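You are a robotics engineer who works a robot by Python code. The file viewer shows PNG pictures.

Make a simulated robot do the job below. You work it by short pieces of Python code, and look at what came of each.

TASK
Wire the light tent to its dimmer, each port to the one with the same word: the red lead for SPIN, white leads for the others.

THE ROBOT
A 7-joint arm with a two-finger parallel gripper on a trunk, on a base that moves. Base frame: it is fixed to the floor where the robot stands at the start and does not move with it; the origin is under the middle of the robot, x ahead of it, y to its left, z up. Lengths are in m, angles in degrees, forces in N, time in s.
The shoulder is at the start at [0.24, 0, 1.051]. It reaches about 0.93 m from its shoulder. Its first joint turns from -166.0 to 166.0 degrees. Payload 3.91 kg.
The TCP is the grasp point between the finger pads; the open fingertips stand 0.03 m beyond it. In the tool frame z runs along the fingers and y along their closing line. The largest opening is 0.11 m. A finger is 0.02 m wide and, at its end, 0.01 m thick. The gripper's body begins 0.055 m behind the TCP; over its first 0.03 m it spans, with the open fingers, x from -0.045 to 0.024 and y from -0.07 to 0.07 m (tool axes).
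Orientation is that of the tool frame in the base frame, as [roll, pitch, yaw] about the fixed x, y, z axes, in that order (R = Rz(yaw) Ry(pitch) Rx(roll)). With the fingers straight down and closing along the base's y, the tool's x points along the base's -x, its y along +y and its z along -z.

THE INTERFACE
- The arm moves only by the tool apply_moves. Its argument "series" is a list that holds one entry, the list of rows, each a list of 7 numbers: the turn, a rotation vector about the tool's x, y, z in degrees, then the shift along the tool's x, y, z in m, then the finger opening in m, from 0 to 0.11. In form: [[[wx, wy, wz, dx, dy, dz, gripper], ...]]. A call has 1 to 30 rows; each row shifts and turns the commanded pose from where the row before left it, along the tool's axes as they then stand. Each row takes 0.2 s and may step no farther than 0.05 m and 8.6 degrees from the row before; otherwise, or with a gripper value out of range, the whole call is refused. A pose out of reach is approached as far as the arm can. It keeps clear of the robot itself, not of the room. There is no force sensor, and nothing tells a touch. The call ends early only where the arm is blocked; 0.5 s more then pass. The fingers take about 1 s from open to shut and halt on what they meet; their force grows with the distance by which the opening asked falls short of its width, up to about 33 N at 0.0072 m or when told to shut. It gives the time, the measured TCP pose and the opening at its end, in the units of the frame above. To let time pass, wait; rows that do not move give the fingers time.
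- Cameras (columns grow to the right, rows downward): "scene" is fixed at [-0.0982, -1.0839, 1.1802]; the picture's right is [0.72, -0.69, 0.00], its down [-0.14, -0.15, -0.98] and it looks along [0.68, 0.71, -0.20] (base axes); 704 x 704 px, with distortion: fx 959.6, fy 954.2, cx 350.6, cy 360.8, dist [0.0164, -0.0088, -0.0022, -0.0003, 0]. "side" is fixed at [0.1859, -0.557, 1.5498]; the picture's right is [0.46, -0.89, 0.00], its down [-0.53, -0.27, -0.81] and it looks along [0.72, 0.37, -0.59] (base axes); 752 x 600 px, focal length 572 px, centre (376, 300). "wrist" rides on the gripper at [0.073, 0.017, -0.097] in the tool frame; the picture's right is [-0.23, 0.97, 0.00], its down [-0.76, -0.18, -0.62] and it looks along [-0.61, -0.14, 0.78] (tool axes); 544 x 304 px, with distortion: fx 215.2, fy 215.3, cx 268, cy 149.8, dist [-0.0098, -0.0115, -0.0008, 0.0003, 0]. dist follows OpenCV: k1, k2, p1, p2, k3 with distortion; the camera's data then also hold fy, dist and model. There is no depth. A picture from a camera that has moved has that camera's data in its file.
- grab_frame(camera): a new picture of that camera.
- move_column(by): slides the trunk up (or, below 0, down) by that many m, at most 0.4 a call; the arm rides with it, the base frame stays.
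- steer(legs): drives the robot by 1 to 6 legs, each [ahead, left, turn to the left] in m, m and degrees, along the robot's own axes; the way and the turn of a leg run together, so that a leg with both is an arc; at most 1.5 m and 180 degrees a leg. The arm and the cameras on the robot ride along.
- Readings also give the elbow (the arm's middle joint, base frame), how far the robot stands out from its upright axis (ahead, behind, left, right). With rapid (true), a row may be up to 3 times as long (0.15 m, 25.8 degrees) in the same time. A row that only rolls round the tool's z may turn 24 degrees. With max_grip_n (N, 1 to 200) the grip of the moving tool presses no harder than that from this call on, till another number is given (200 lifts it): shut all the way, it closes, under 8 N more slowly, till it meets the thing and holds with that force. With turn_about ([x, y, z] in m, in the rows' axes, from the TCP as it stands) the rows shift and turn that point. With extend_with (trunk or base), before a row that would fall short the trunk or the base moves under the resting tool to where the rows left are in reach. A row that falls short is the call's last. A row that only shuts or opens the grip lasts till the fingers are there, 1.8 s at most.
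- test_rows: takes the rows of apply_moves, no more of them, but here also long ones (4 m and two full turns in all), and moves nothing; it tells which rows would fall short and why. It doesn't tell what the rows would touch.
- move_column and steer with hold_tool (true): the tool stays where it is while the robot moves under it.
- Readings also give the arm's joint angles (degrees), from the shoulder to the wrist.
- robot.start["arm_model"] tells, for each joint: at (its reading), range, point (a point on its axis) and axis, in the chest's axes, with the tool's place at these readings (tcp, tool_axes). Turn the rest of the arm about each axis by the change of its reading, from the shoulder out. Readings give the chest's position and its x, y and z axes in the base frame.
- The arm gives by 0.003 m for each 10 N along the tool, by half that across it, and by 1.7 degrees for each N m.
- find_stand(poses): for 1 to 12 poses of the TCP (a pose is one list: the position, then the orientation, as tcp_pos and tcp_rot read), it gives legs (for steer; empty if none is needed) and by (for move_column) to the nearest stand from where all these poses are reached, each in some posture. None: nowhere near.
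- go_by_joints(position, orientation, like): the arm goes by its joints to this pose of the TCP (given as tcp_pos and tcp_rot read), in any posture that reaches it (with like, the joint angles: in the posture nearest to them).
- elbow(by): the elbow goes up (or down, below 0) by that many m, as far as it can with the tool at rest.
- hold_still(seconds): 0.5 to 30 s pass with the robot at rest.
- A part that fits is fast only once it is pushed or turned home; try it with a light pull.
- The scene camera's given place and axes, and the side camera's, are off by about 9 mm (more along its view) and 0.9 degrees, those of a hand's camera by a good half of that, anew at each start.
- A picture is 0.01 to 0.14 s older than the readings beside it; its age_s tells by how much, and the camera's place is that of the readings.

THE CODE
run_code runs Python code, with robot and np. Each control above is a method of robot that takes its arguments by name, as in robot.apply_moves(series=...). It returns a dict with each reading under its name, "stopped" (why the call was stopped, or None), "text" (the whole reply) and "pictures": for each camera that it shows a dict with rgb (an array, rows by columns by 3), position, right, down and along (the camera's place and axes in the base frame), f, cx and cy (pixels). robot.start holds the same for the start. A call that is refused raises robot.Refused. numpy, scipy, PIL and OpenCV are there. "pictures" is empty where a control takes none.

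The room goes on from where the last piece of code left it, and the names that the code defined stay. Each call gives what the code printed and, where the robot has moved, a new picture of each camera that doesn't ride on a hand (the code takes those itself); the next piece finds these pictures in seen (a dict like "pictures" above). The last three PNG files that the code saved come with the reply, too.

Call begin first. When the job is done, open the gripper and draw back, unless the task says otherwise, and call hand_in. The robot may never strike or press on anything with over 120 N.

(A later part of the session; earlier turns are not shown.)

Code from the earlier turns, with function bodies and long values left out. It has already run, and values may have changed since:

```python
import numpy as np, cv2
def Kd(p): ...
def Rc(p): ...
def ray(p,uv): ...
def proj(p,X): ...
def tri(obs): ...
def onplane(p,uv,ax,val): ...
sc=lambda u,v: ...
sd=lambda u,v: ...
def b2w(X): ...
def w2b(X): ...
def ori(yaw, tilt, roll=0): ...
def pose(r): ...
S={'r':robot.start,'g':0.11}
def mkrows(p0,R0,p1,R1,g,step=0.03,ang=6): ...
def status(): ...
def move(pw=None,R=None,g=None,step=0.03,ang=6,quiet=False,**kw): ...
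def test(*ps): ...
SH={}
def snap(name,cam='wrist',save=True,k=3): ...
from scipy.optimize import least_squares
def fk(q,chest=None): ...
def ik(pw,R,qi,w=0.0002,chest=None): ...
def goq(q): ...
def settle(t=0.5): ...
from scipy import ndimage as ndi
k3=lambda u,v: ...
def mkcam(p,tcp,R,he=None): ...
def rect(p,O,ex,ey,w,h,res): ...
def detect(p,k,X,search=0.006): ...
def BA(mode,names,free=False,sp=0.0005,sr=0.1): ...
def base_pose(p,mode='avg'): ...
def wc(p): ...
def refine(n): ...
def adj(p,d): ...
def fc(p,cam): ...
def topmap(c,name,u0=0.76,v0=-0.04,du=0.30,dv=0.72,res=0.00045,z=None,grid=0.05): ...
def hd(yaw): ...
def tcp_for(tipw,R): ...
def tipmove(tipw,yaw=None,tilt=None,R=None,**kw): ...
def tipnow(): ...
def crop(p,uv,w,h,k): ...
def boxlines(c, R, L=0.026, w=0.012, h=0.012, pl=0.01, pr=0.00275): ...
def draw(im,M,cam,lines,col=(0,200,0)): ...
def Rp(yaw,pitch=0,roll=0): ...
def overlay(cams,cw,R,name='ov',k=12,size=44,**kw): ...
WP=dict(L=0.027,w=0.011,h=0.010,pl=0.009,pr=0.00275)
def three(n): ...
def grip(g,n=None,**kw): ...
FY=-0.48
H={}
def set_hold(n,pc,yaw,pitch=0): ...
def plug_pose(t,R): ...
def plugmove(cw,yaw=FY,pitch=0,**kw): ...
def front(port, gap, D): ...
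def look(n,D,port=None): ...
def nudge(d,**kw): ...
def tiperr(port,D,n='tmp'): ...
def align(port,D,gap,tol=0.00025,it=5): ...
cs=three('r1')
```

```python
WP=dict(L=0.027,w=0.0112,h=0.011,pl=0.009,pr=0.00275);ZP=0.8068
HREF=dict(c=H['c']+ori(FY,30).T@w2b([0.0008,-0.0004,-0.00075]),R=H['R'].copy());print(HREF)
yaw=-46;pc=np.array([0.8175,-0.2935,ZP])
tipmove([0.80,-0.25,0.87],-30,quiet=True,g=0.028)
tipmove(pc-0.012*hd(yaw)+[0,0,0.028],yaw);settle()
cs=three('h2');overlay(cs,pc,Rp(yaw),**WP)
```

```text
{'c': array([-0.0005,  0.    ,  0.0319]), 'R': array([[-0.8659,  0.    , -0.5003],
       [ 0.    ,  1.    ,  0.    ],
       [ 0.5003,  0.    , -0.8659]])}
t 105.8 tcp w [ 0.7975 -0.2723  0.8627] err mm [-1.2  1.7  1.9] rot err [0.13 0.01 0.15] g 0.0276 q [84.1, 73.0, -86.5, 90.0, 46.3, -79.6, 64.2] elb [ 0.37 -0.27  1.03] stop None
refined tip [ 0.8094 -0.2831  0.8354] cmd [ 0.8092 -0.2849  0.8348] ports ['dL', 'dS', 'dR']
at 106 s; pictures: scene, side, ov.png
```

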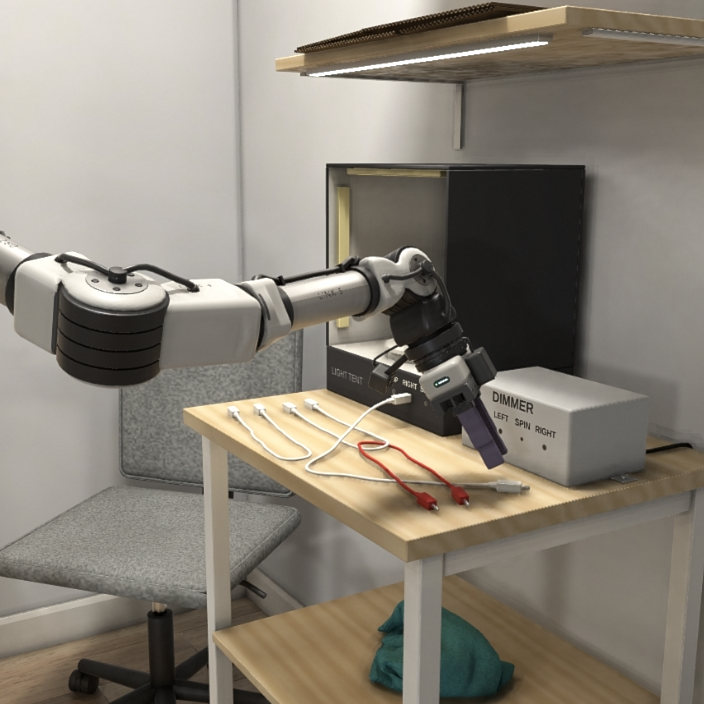

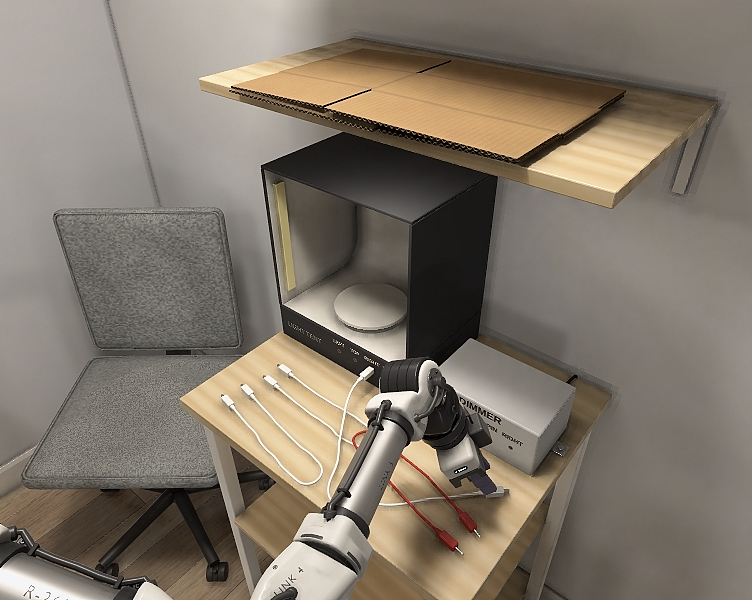

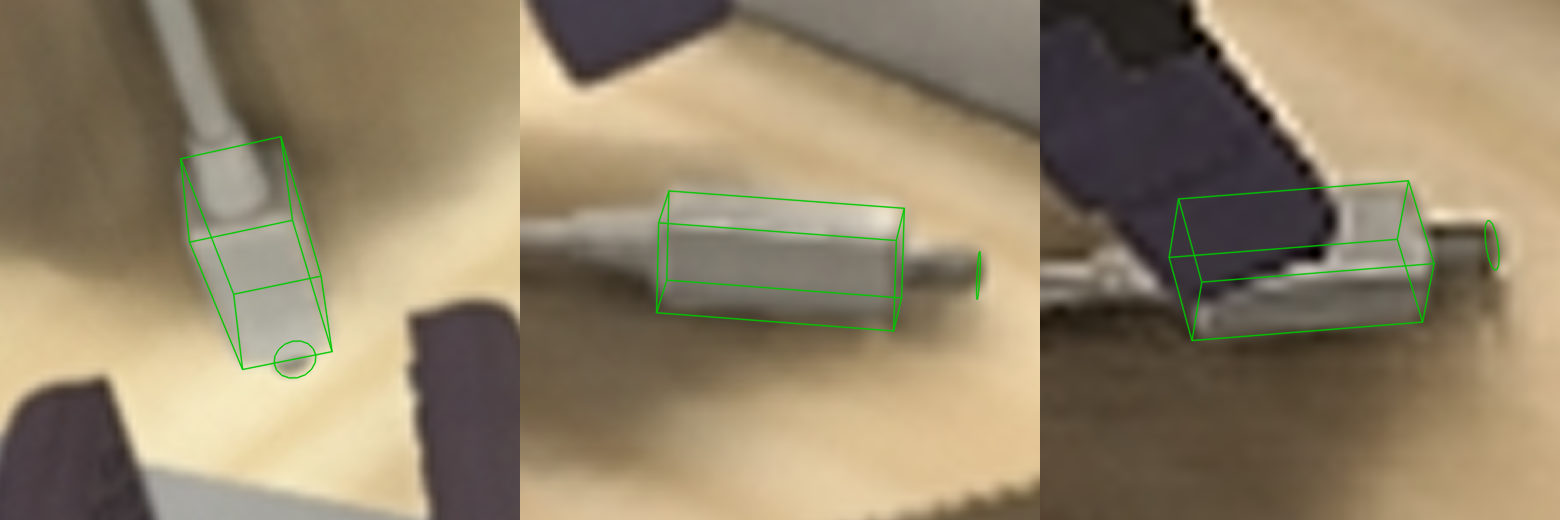

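```python
def pick(n,pc,yaw,D,dz=0.0005,back=0.0005,g=0.026):
    tgt=np.array(pc)-back*hd(yaw)+[0,0,dz]
    tipmove(tgt+[0,0,0.014],yaw,g=g,quiet=True,step=0.01)
    tipmove(tgt+[0,0,0.003],yaw,step=0.004,quiet=True);settle()
    snap('tmp',save=False);c,t,R,ob=refine('tmp');e=b2w(t+R@[0,0,0.03])-tipnow();print('offset',e*1000,list(ob))
    tipmove(tgt-np.clip(e,-0.002,0.002),yaw,step=0.003,quiet=True);settle()
    grip(0.0)
    cs=three(n);set_hold(n,pc,yaw);c,R=plug_pose(SH[n]['t'],SH[n]['Rr']);overlay(cs,c,R,**D)
pick('g3',pc,yaw,WP)
```

```text
offset [-0.1454  1.0141 -0.2391] ['dL', 'dS', 'dR']
t 111.2 tcp w [ 0.807 -0.283  0.833] err mm [ 0.1  0.3 -0.5] rot err [ 0.12 -0.12  0.1 ] g 0.011 q [83.0, 71.0, -87.2, 85.7, 44.6, -76.4, 62.6] elb [ 0.38 -0.26  1.02] stop None
refined tip [ 0.8173 -0.2939  0.8078] cmd [ 0.8173 -0.2942  0.8075] ports ['dL', 'dS', 'dR']
plug centre in tool [0.0006 0.0004 0.0308]
at 111 s; pictures: scene, side, ov.png
```

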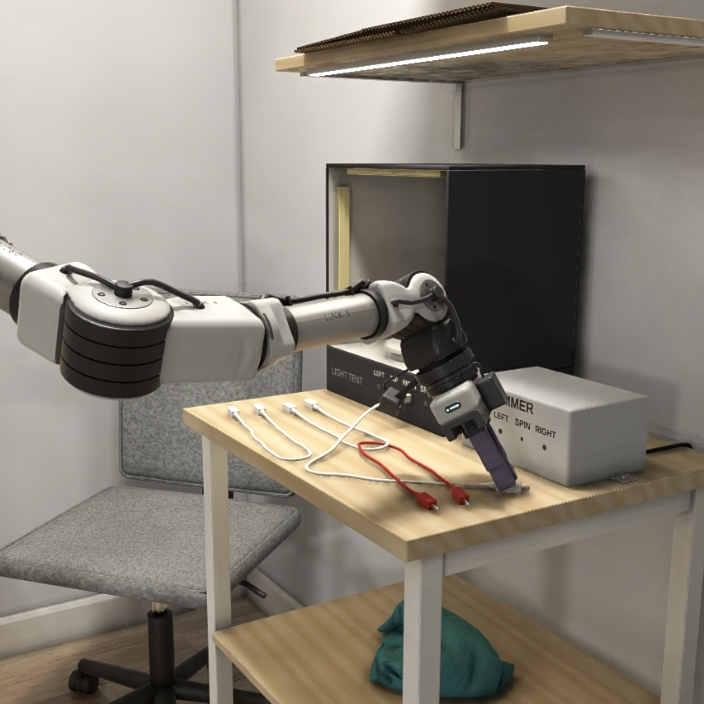

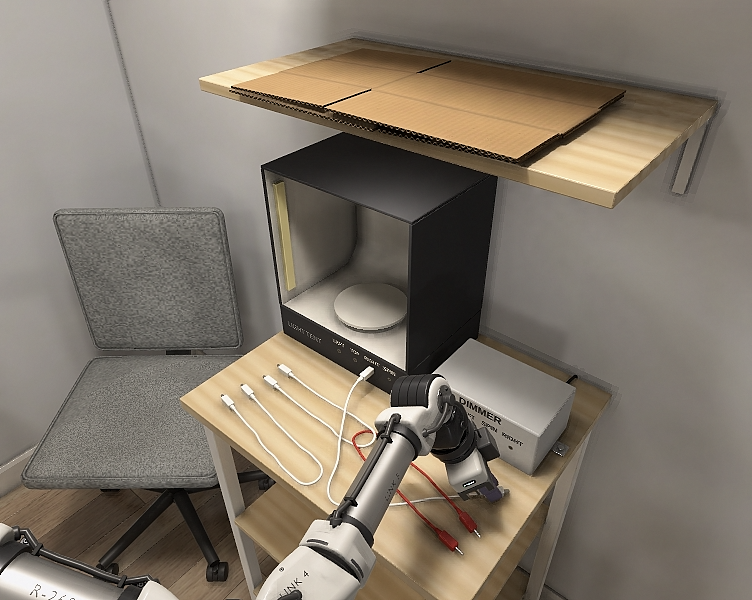

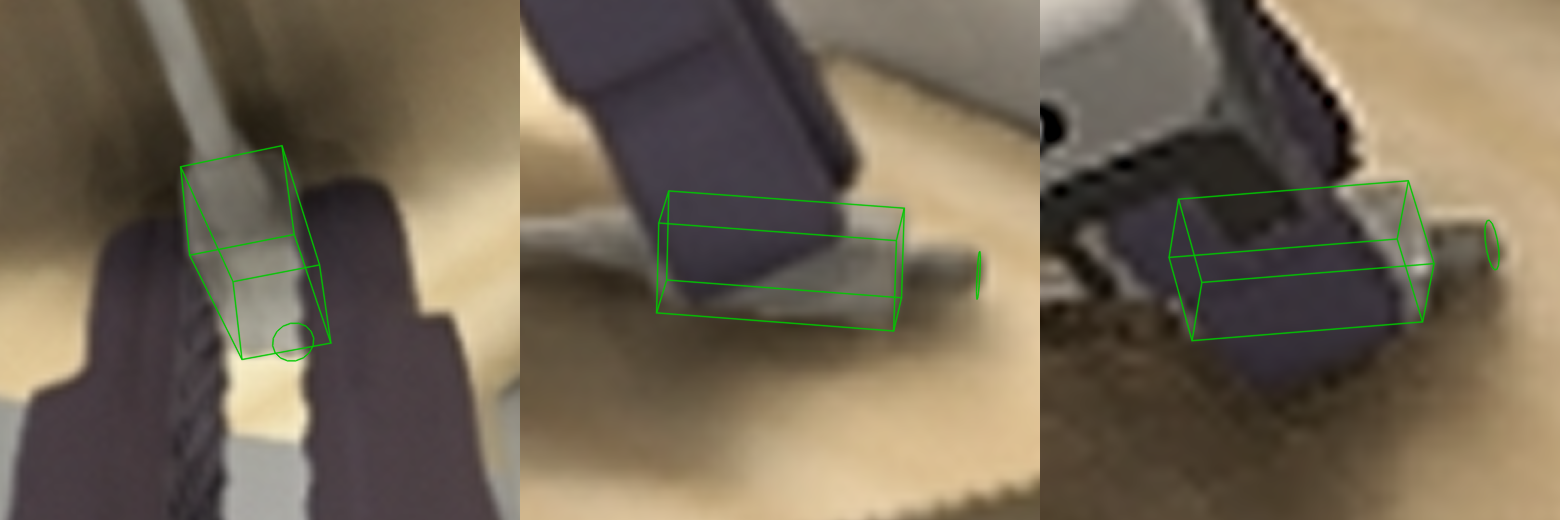

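```python
plugmove([0.825,-0.294,0.815],-35,step=0.006,quiet=True)
plugmove(front('dR',0.012,WP),step=0.008,ang=4);settle()
cs=look('i5',WP,'dR')
snap('w')
```

```text
t 114.4 tcp w [ 0.8291 -0.2829  0.8673] err mm [-0.7 -0.3 -0.2] rot err [ 0.26 -0.21  0.23] g 0.011 q [85.6, 74.5, -84.4, 79.4, 71.4, -62.4, 5.2] elb [ 0.36 -0.28  1.04] stop None
refined tip [ 0.8447 -0.2819  0.8417] cmd [ 0.8448 -0.2828  0.8415] ports ['dT', 'dL', 'dS']
pin tip - port (mm) [-12.11   0.97   0.25] axis [ 1.     -0.0072  0.0029]
at 115 s; pictures: scene, side, ov.png, w.png
```

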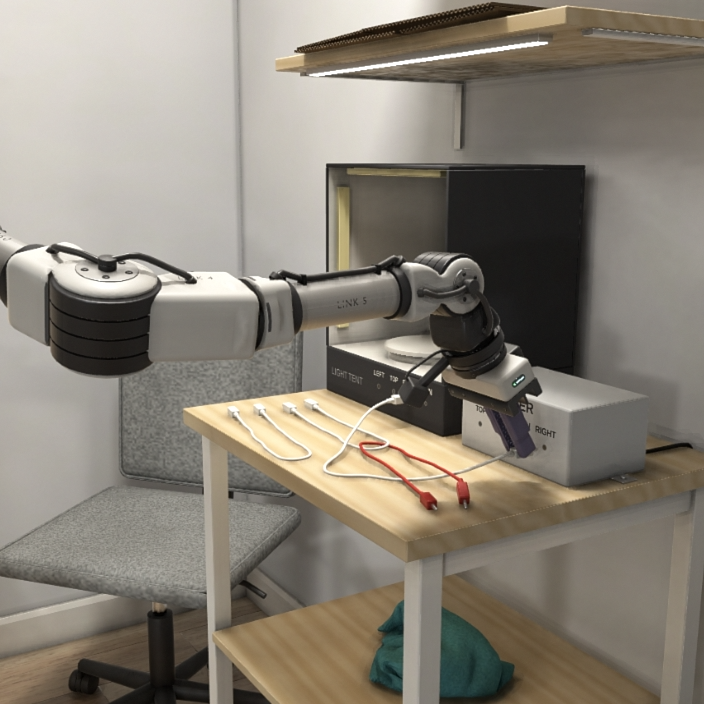

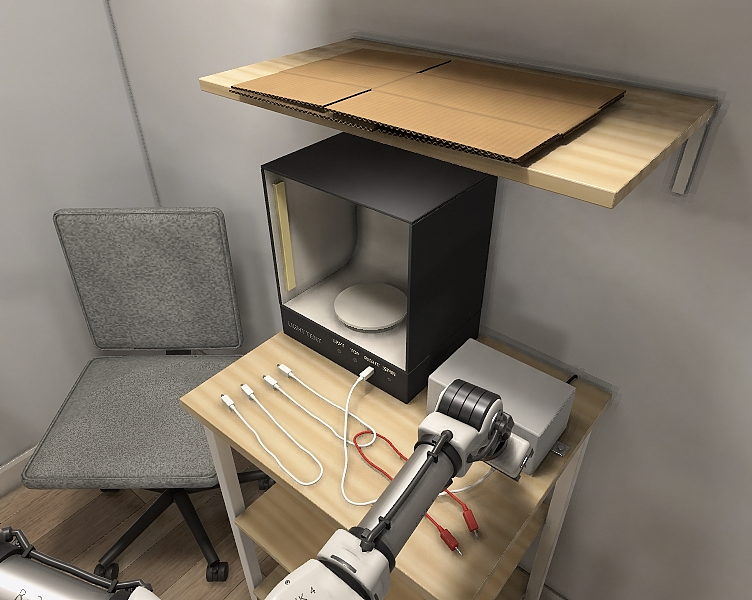

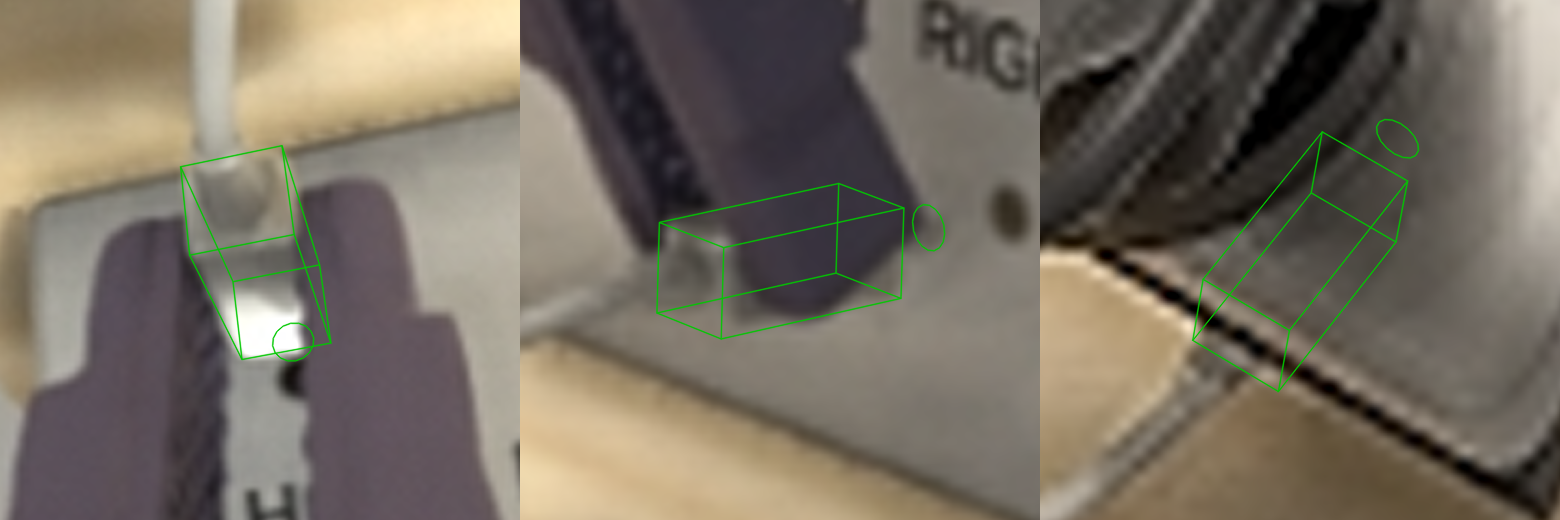

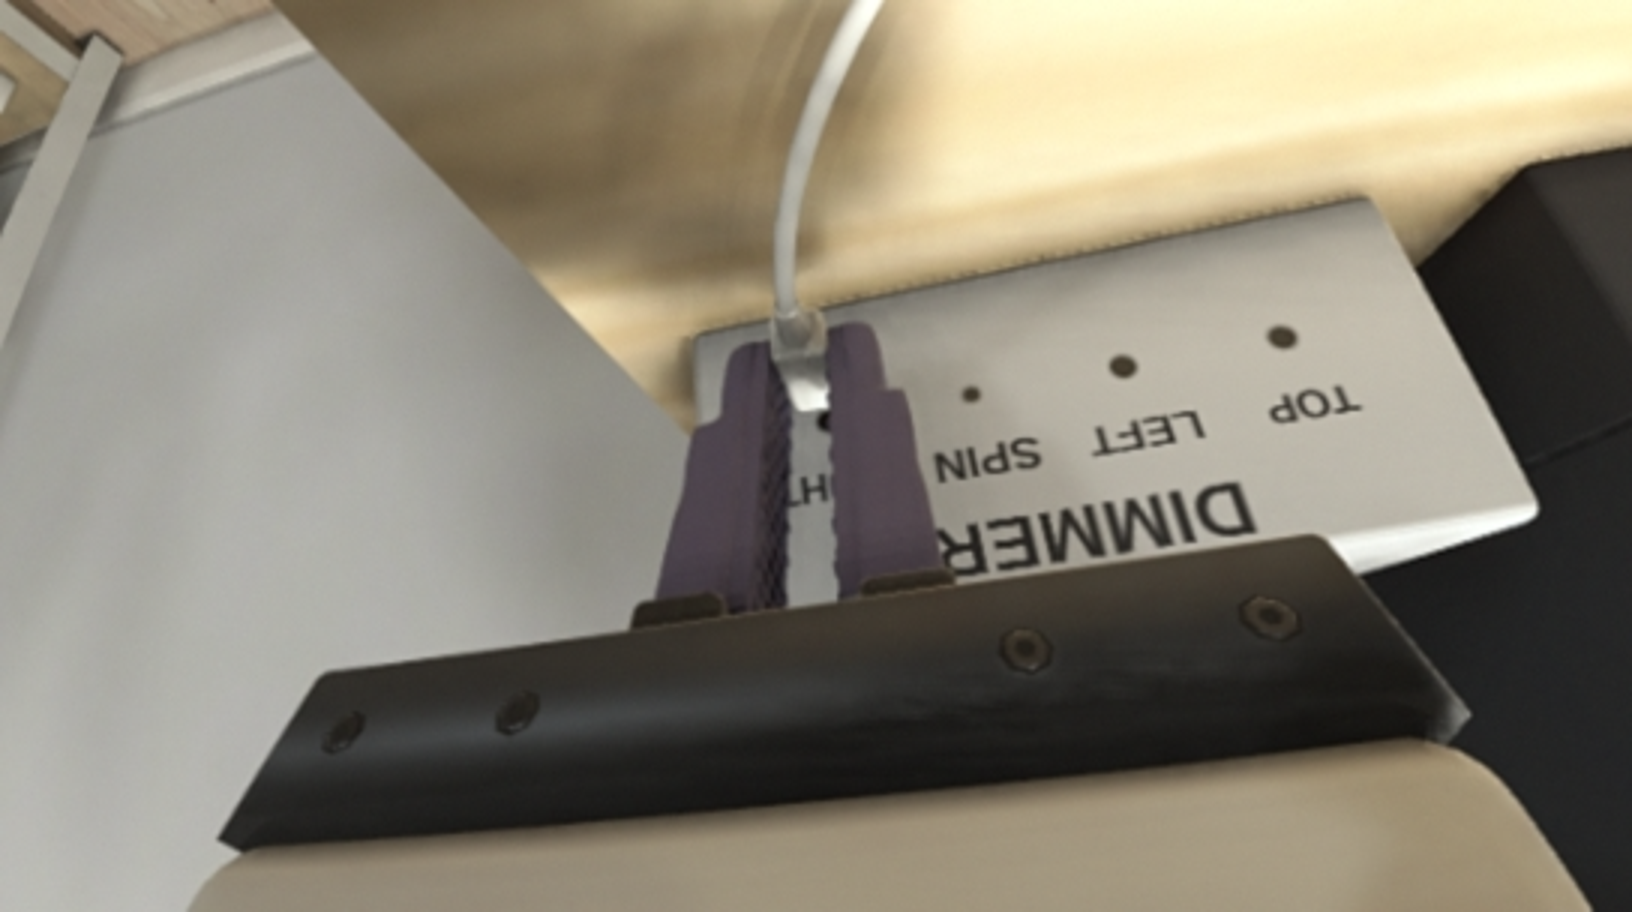

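```python
def approach(port,D,gaps=(0.008,0.005,0.0025,0.001),bias=(0,0)):
    for i,gp in enumerate(gaps):
        e=tiperr(port,D);d=-e-hd(FY)*gp+np.array([0,*bias]);d[1:]*=0.7
        nudge(d,step=0.002);settle()
    return tiperr(port,D)
def push(port,D,maxlag=0.0095,n=14):
    e0=tiperr(port,D);cmd=e0[0];last=e0
    for i in range(n):
        nudge(hd(FY)*0.0025,step=0.00125);settle();cmd+=0.0025;e=tiperr(port,D)
        if cmd-e[0]>maxlag and e[0]-last[0]<0.0004: break
        if e[0]<0.002 and cmd-e[0]>0.005: print('not entering');break
        last=e
    print('depth',e[0],'lag',cmd-e[0]);status();S['lag']=cmd-e[0];return e
e=approach('dR',WP)
if np.abs(e[1:]).max()<0.0008: e=push('dR',WP)
cs=look('i6',WP,'dR')
```

```text
tip-port mm [-12.12   0.97   0.26] axis [ 1.    -0.007  0.003] n 3
  tip-port mm [-8.01  0.52 -0.11] axis [ 1.    -0.007  0.003] n 3
  tip-port mm [-5.43 -0.03  0.65] axis [ 1.    -0.007  0.003] n 3
  tip-port mm [-2.51 -0.23  0.44] axis [ 1.    -0.008  0.004] n 3
  tip-port mm [-0.86  0.27 -0.21] axis [ 1.    -0.007  0.006] n 3
  tip-port mm [-0.84  0.27 -0.21] axis [ 1.    -0.007  0.006] n 3
  tip-port mm [ 0.77  0.25 -0.11] axis [ 1.    -0.007  0.   ] n 3
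  tip-port mm [ 2.19  0.19 -0.18] axis [ 1.    -0.005 -0.002] n 3
  tip-port mm [ 3.74  0.16 -0.05] axis [ 1.    -0.007 -0.008] n 3
  tip-port mm [ 6.3   0.08 -0.04] axis [ 1.    -0.005 -0.007] n 3
  tip-port mm [ 8.34  0.12 -0.11] axis [ 1.    -0.006 -0.008] n 3
  tip-port mm [ 8.67  0.11 -0.16] axis [ 1.    -0.007 -0.012] n 3
  tip-port mm [ 8.98  0.18 -0.28] axis [ 1.    -0.004 -0.016] n 3
  tip-port mm [ 8.97  0.16 -0.34] axis [ 1.    -0.003 -0.026] n 3
depth 0.008967864785736957 lag 0.010187584308184342
t 130.6 tcp w [ 0.8508 -0.2841  0.8684] err mm [-10.6  -0.5   1.8] rot err [0.54 1.59 0.27] g 0.0109 q [80.7, 75.1, -82.9, 72.4, 72.8, -63.6, 2.8] elb [ 0.39 -0.26  1.04] stop None
refined tip [ 0.8658 -0.2828  0.8418] cmd [ 0.8764 -0.2837  0.8407] ports ['dT', 'dL', 'dS']
pin tip - port (mm) [ 8.95  0.15 -0.33] axis [ 0.9997 -0.0035 -0.0259]
at 131 s; pictures: scene, side, ov.png
```

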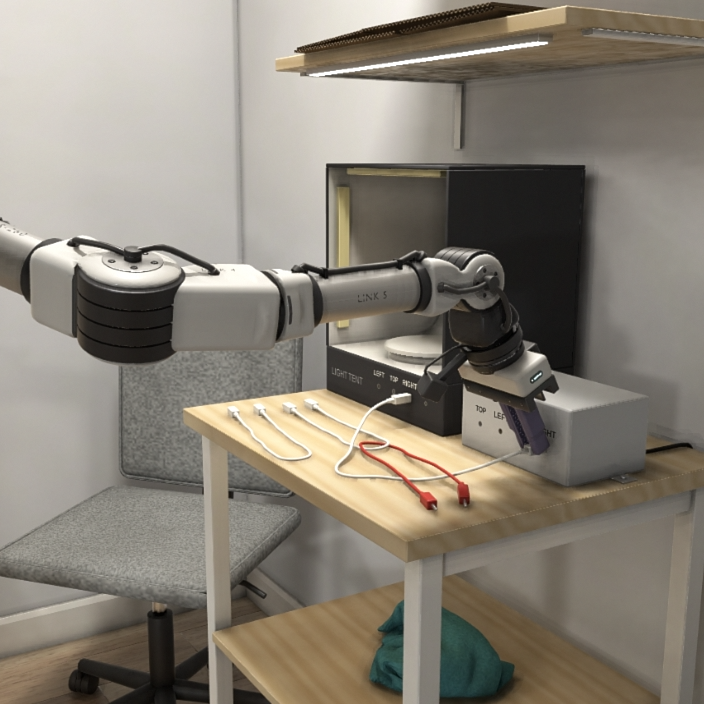

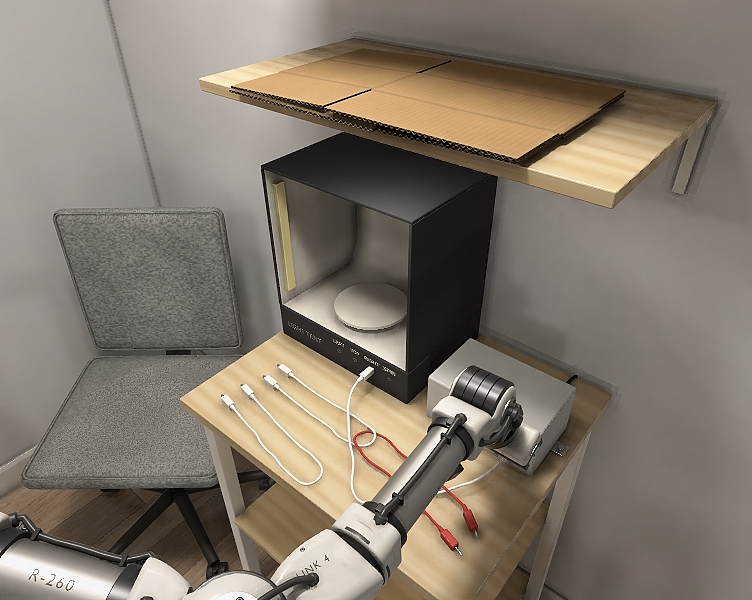

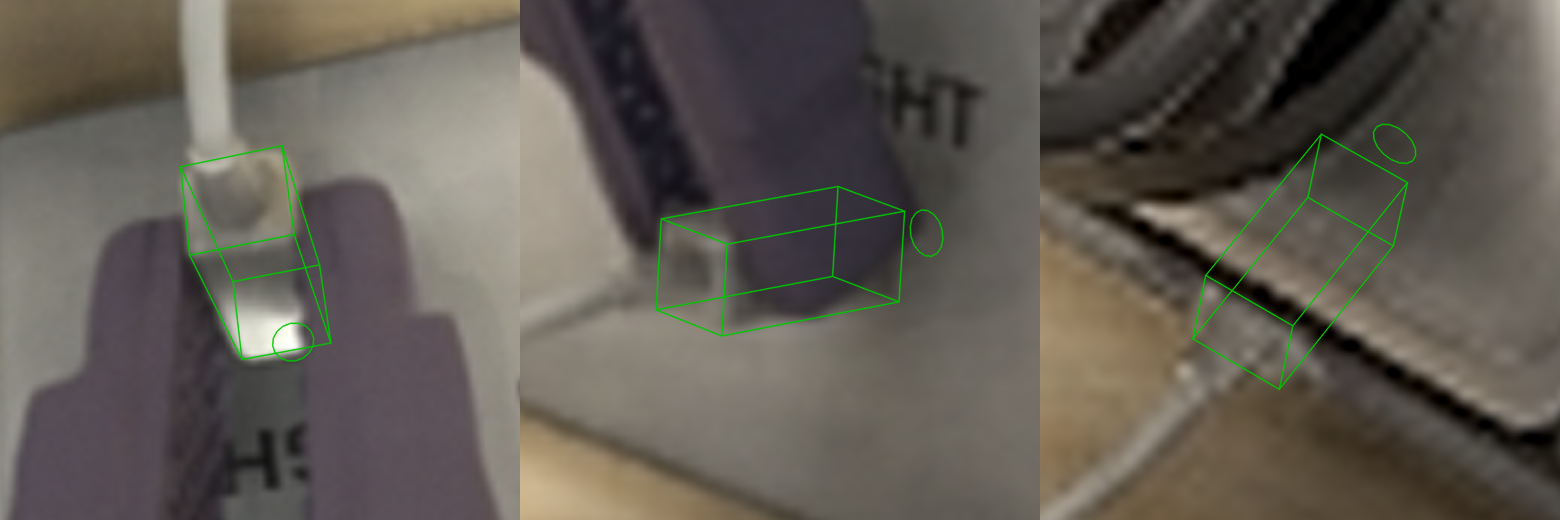

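```python
def finish(port,D,n):
    lag=S['lag']
    nudge(-hd(FY)*(lag+0.002),step=0.003);settle();print('pull:');e=tiperr(port,D);status()
    nudge(hd(FY)*(lag+0.001),step=0.002);settle();print('reseat:');e=tiperr(port,D)
    nudge(-hd(FY)*(lag-0.003),step=0.003);settle();e=tiperr(port,D)
    grip(0.023)
    nudge([-0.018,0,0.035],step=0.008);settle()
    cs=three(n);overlay(cs,front(port,-D['pl'],D),Rp(FY),**D)
finish('dR',WP,'r2')
tipmove([0.78,-0.26,0.90],-30,20,quiet=True)
tipmove([0.72,-0.25,0.87],-95,20);settle();snap('h3')
topmap(wc('h3'),'map',0.73,-0.27,0.16,0.2,0.0002,z=ZP+0.0055,grid=0.02);
```

```text
pull:
  tip-port mm [ 8.51  0.04 -0.  ] axis [ 1.    -0.008  0.008] n 3
t 132.5 tcp w [ 0.8495 -0.2833  0.8679] err mm [0.3 0.2 1.3] rot err [ 0.17 -0.4   0.08] g 0.0109 q [82.2, 74.4, -83.0, 74.8, 71.1, -62.0, 3.9] elb [ 0.39 -0.27  1.04] stop None
reseat:
  tip-port mm [ 8.86  0.14 -0.25] axis [ 1.    -0.005 -0.021] n 3
  tip-port mm [ 8.8   0.13 -0.12] axis [ 1.    -0.007 -0.003] n 3
t 137.0 tcp w [ 0.8521 -0.2826  0.8671] err mm [-1.1  0.9  0.5] rot err [-0.   -0.2   0.18] g 0.0228 q [81.8, 74.9, -83.6, 74.2, 71.7, -61.7, 3.9] elb [ 0.39 -0.27  1.04] stop None
refined tip [ 0.8488 -0.2823  0.8765] cmd [ 0.8502 -0.2836  0.8757] ports ['dT', 'dL', 'dS']
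t 143.1 tcp w [ 0.7182 -0.2402  0.9003] err mm [-2.7 -0.5  2.1] rot err [-0.02 -0.28  0.2 ] g 0.0228 q [83.7, 80.9, -87.2, 95.5, 63.1, -102.3, 115.3] elb [ 0.38 -0.28  1.07] stop None
at 144 s; pictures: scene, side, ov.png, h3.png, map.png
```

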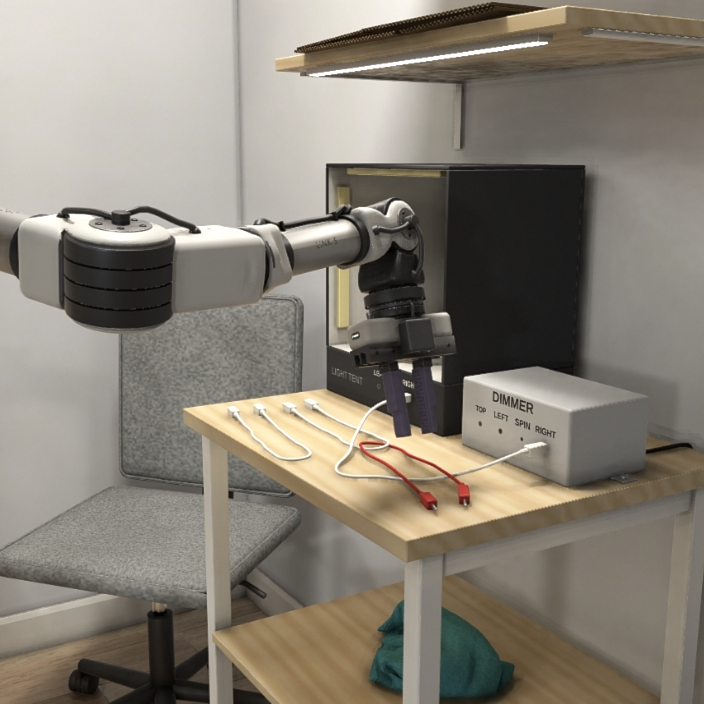

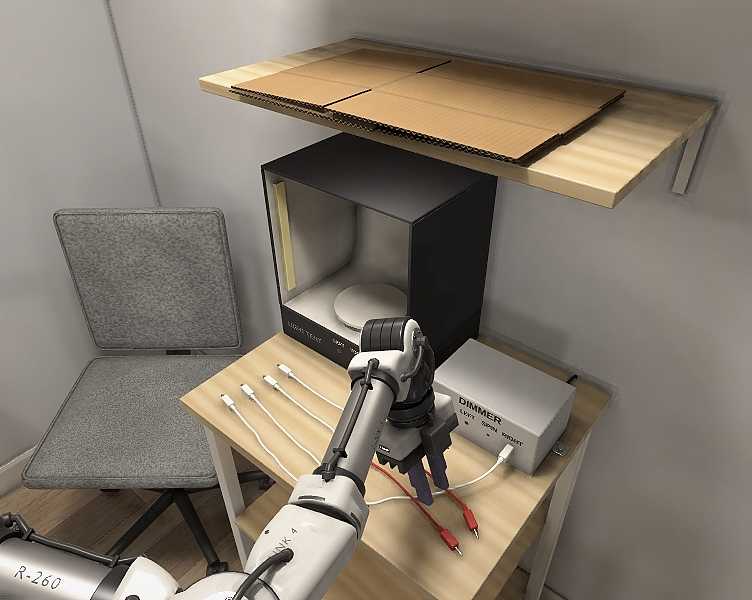

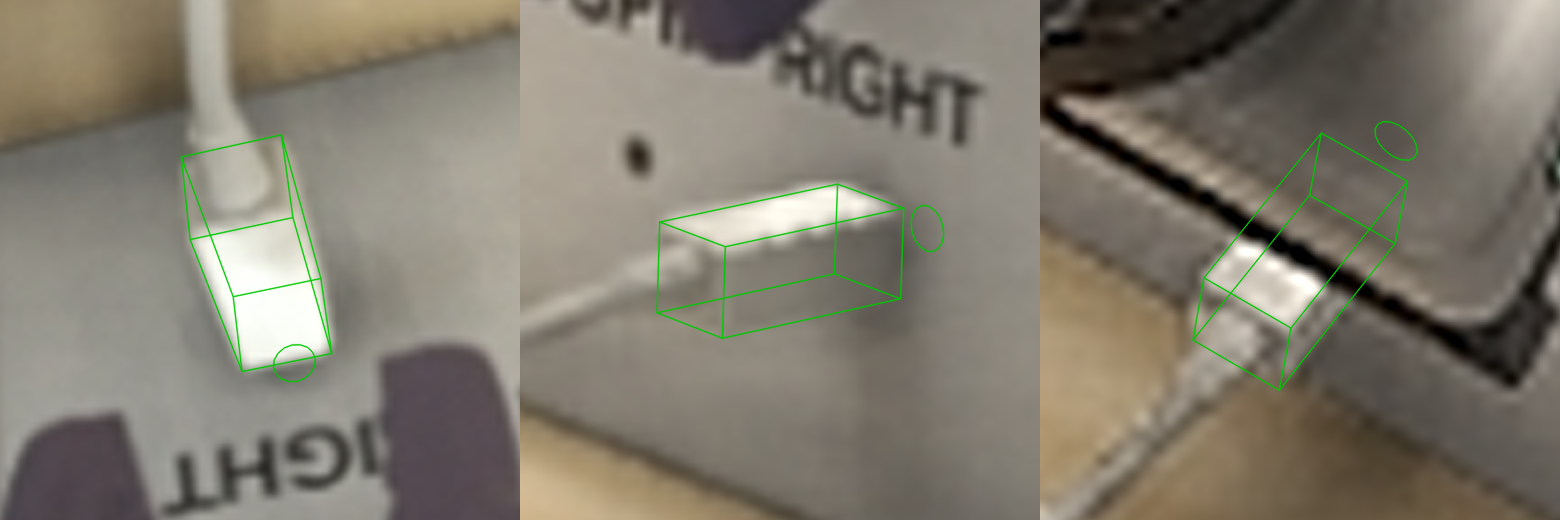

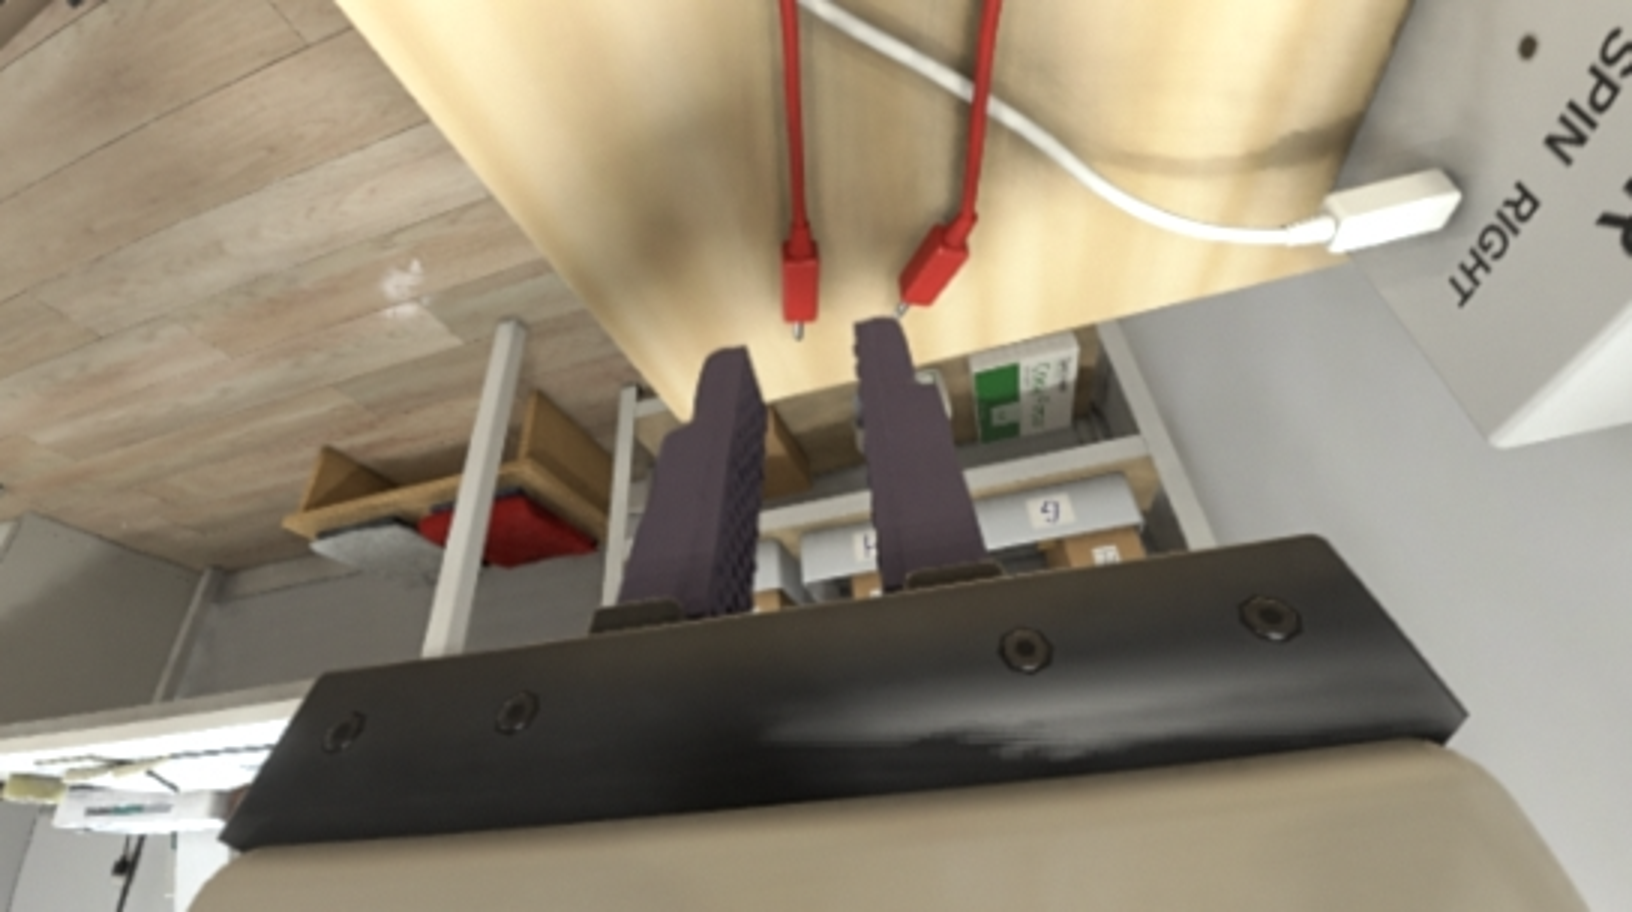

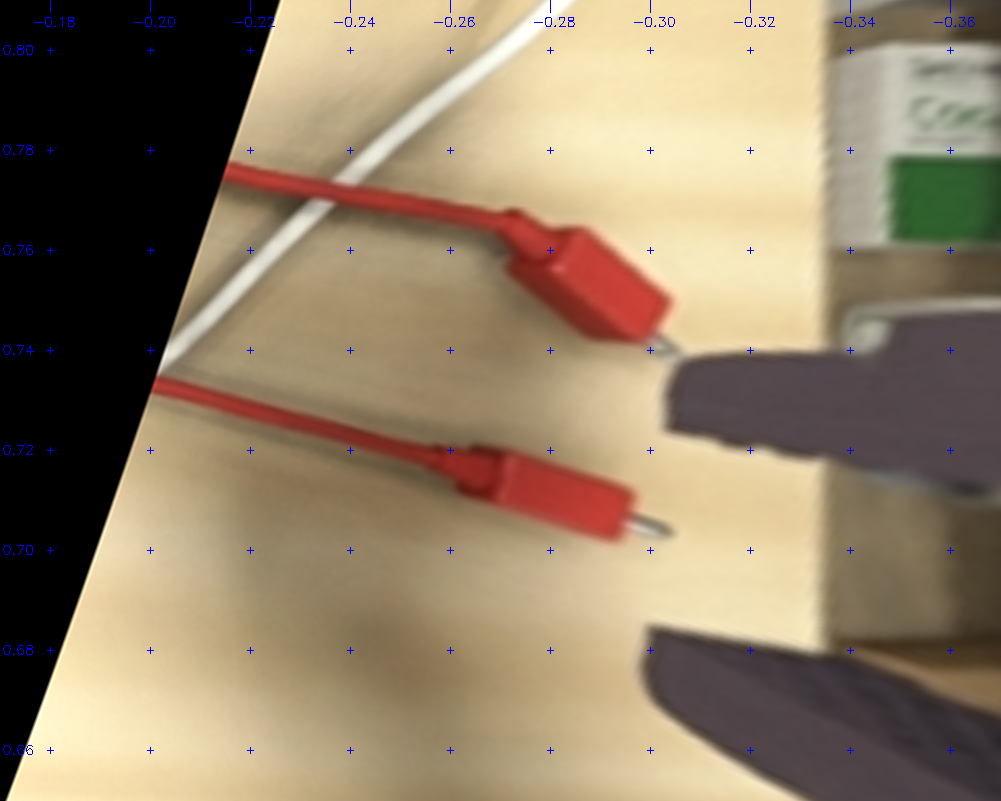

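```python
RP=dict(L=0.027,w=0.0112,h=0.011,pl=0.014,pr=0.00175)
cA=three('h4')
tipmove([0.762,-0.272,0.842],-125,30,g=0.028);settle()
cB=three('h5')
overlay([cA[0],cB[0],cA[1],cA[2],cB[1],cB[2]],[0.7105,-0.2835,ZP],Rp(-109),name='ova',**RP)
overlay([cA[0],cB[0],cA[1],cA[2],cB[1],cB[2]],[0.7525,-0.2905,ZP+0.002],Rp(-130,-8),name='ovb',**RP)
```

```text
refined tip [ 0.7183 -0.25    0.8714] cmd [ 0.72 -0.25  0.87] ports ['dS']
t 145.2 tcp w [ 0.7673 -0.2591  0.8684] err mm [-3.3  0.6  0.4] rot err [ 0.11 -0.19  0.05] g 0.0276 q [66.5, 82.2, -92.1, 67.5, 63.0, -107.1, 135.8] elb [ 0.47 -0.22  1.08] stop None
refined tip [ 0.7602 -0.271   0.8423] cmd [ 0.762 -0.272  0.842] ports []
at 146 s; pictures: scene, side, ova.png, ovb.png
```

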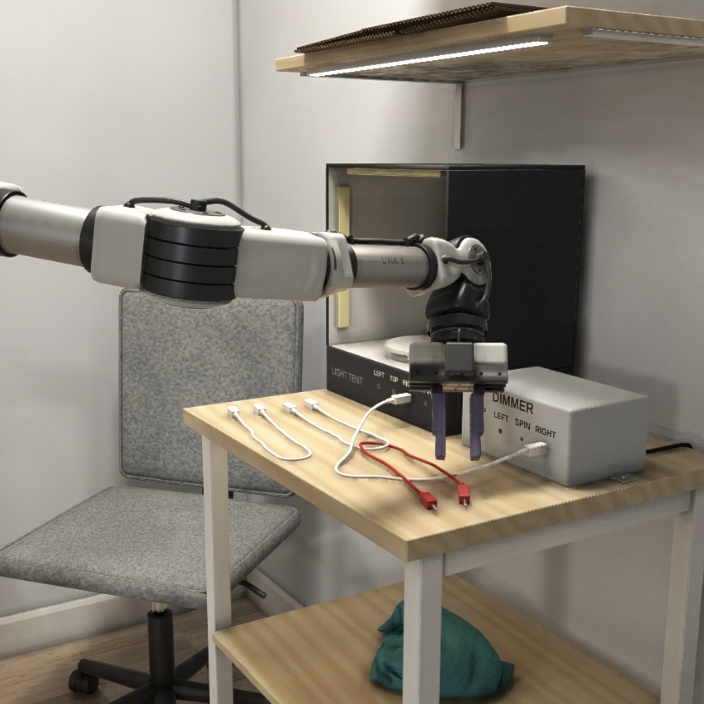

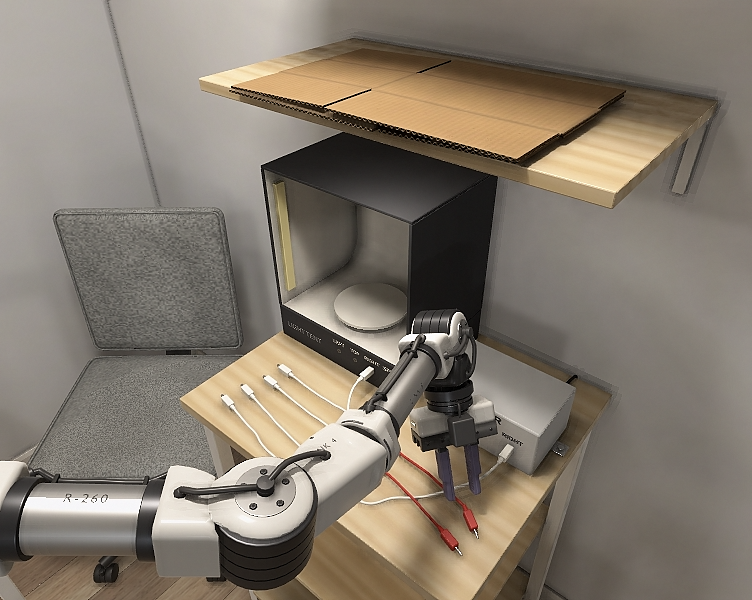

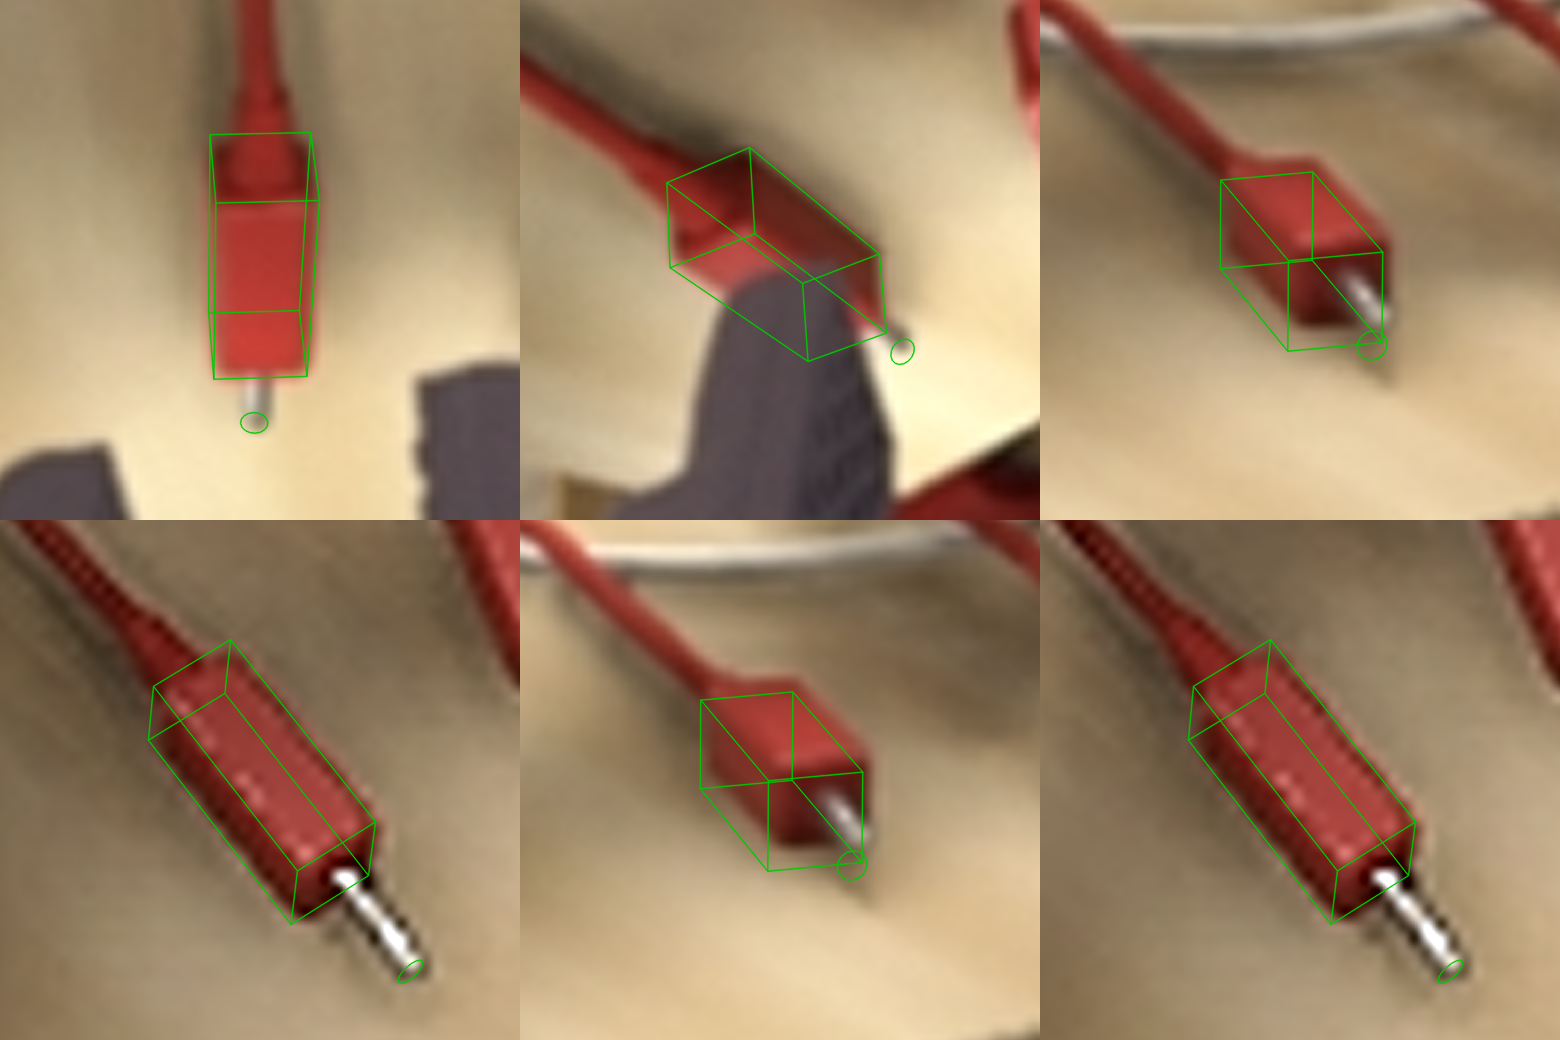

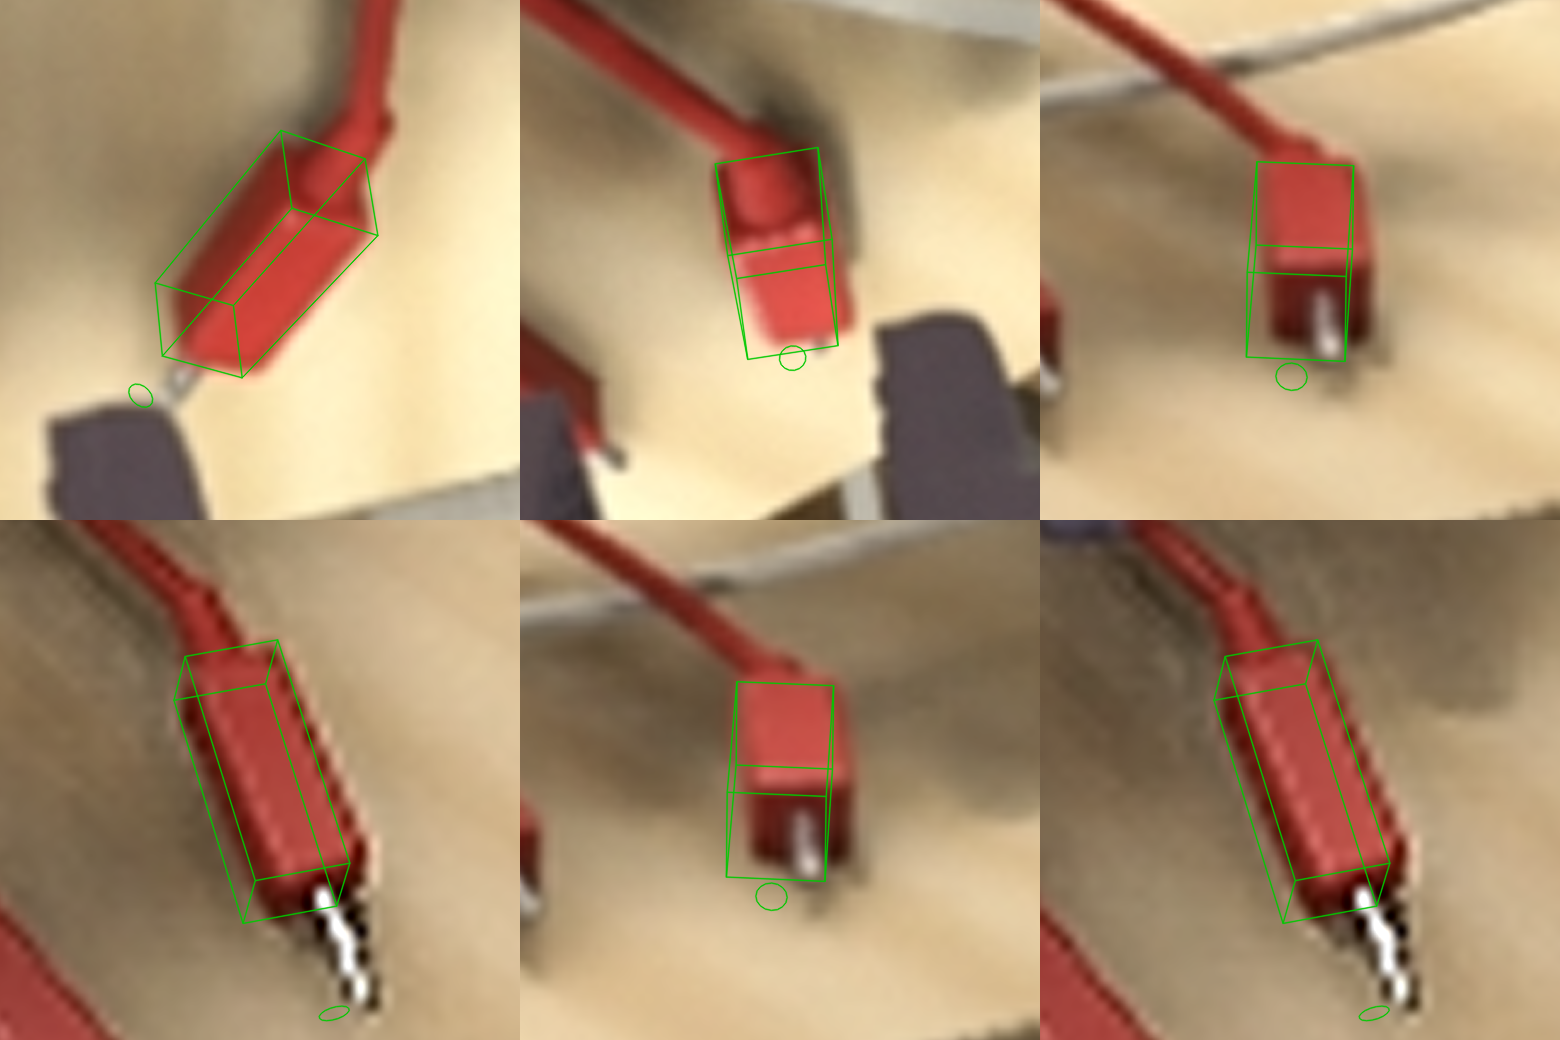

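```python
def redsdf(c,cw,k=8):
    uv=proj(c,w2b(cw))[0];s=c['f']*0.07/((w2b(cw)-c['position'])@c['along'])
    im,M=crop(c,uv,s,s,k);f=im.astype(np.float32)
    red=(f[...,0]-f[...,1])/(f[...,0]+12)
    m=red>0.38
    return ndi.distance_transform_edt(~m)/k-ndi.distance_transform_edt(m)/k,M,m
def fitred(cams,cw,yaw,pitch,D,wts=None,roll=0):
    sd_=[redsdf(c,cw) for c in cams];wts=wts or [1]*len(cams)
    L,w,h=D['L'],D['w'],D['h'];r=0.0012
    cs=np.array([[a*(L/2-r),b*(w/2-r),d*(h/2-r)] for a in(-1,1) for b in(-1,1) for d in(-1,1)])
    x=np.r_[cw,np.radians([yaw,pitch,roll])]
    for it in range(4):
        segs=[]
        R=Rp(*np.degrees(x[3:]))
        for c in cams:
            uv=proj(c,w2b(x[:3])+cs@R.T);hl=cv2.convexHull(uv.astype(np.float32),returnPoints=False).ravel();P=[]
            for a,b in zip(hl,np.roll(hl,1)):
                if cs[a,0]<0 and cs[b,0]<0: ts=[0.02,0.98]
                else: ts=np.linspace(0.05,0.95,10 if cs[a,0]!=cs[b,0] else 5)
                P+=[cs[a]*(1-t)+cs[b]*t for t in ts]
            segs.append(np.array(P))
        def f(x):
            R=Rp(*np.degrees(x[3:]));o=[]
            for c,(sdf,M,m),P,wt in zip(cams,sd_,segs,wts):
                uv=(proj(c,w2b(x[:3])+P@R.T)-M[:,2])/M[0,0];s=((w2b(x[:3])-c['position'])@c['along'])/c['f']
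                o.append(wt*(ndi.map_coordinates(sdf,[uv[:,1],uv[:,0]],order=1,mode='nearest')*s+r)*1000)
            return np.concatenate(o)
        s=least_squares(f,x,x_scale=[1e-3]*3+[0.03]*3,loss='cauchy',f_scale=0.4,diff_step=None);x=s.x
    print('fit',x[:3],np.degrees(x[3:]).round(1),'med',np.median(np.abs(s.fun)).round(2),np.median(s.fun).round(2))
    return x[:3],np.degrees(x[3:])
a=fitred([cA[0],cB[0],cA[2]],[0.7105,-0.2835,ZP],-109,0,RP,[1,1,0.5])
b=fitred([cA[0],cB[0],cA[2]],[0.7535,-0.291,ZP+0.001],-126,-8,RP,[1,1,0.5])
overlay([cA[0],cB[0],cA[1],cA[2],cB[1],cB[2]],b[0],Rp(*b[1]),name='ovb',**RP)
```

```text
fit [ 0.7108 -0.2832  0.8069] [-107.8    1.3   -0.9] med 0.15 0.05
fit [ 0.7533 -0.2915  0.8082] [-124.4   -8.9   -3.8] med 0.17 0.13
at 146 s; pictures: ovb.png
```

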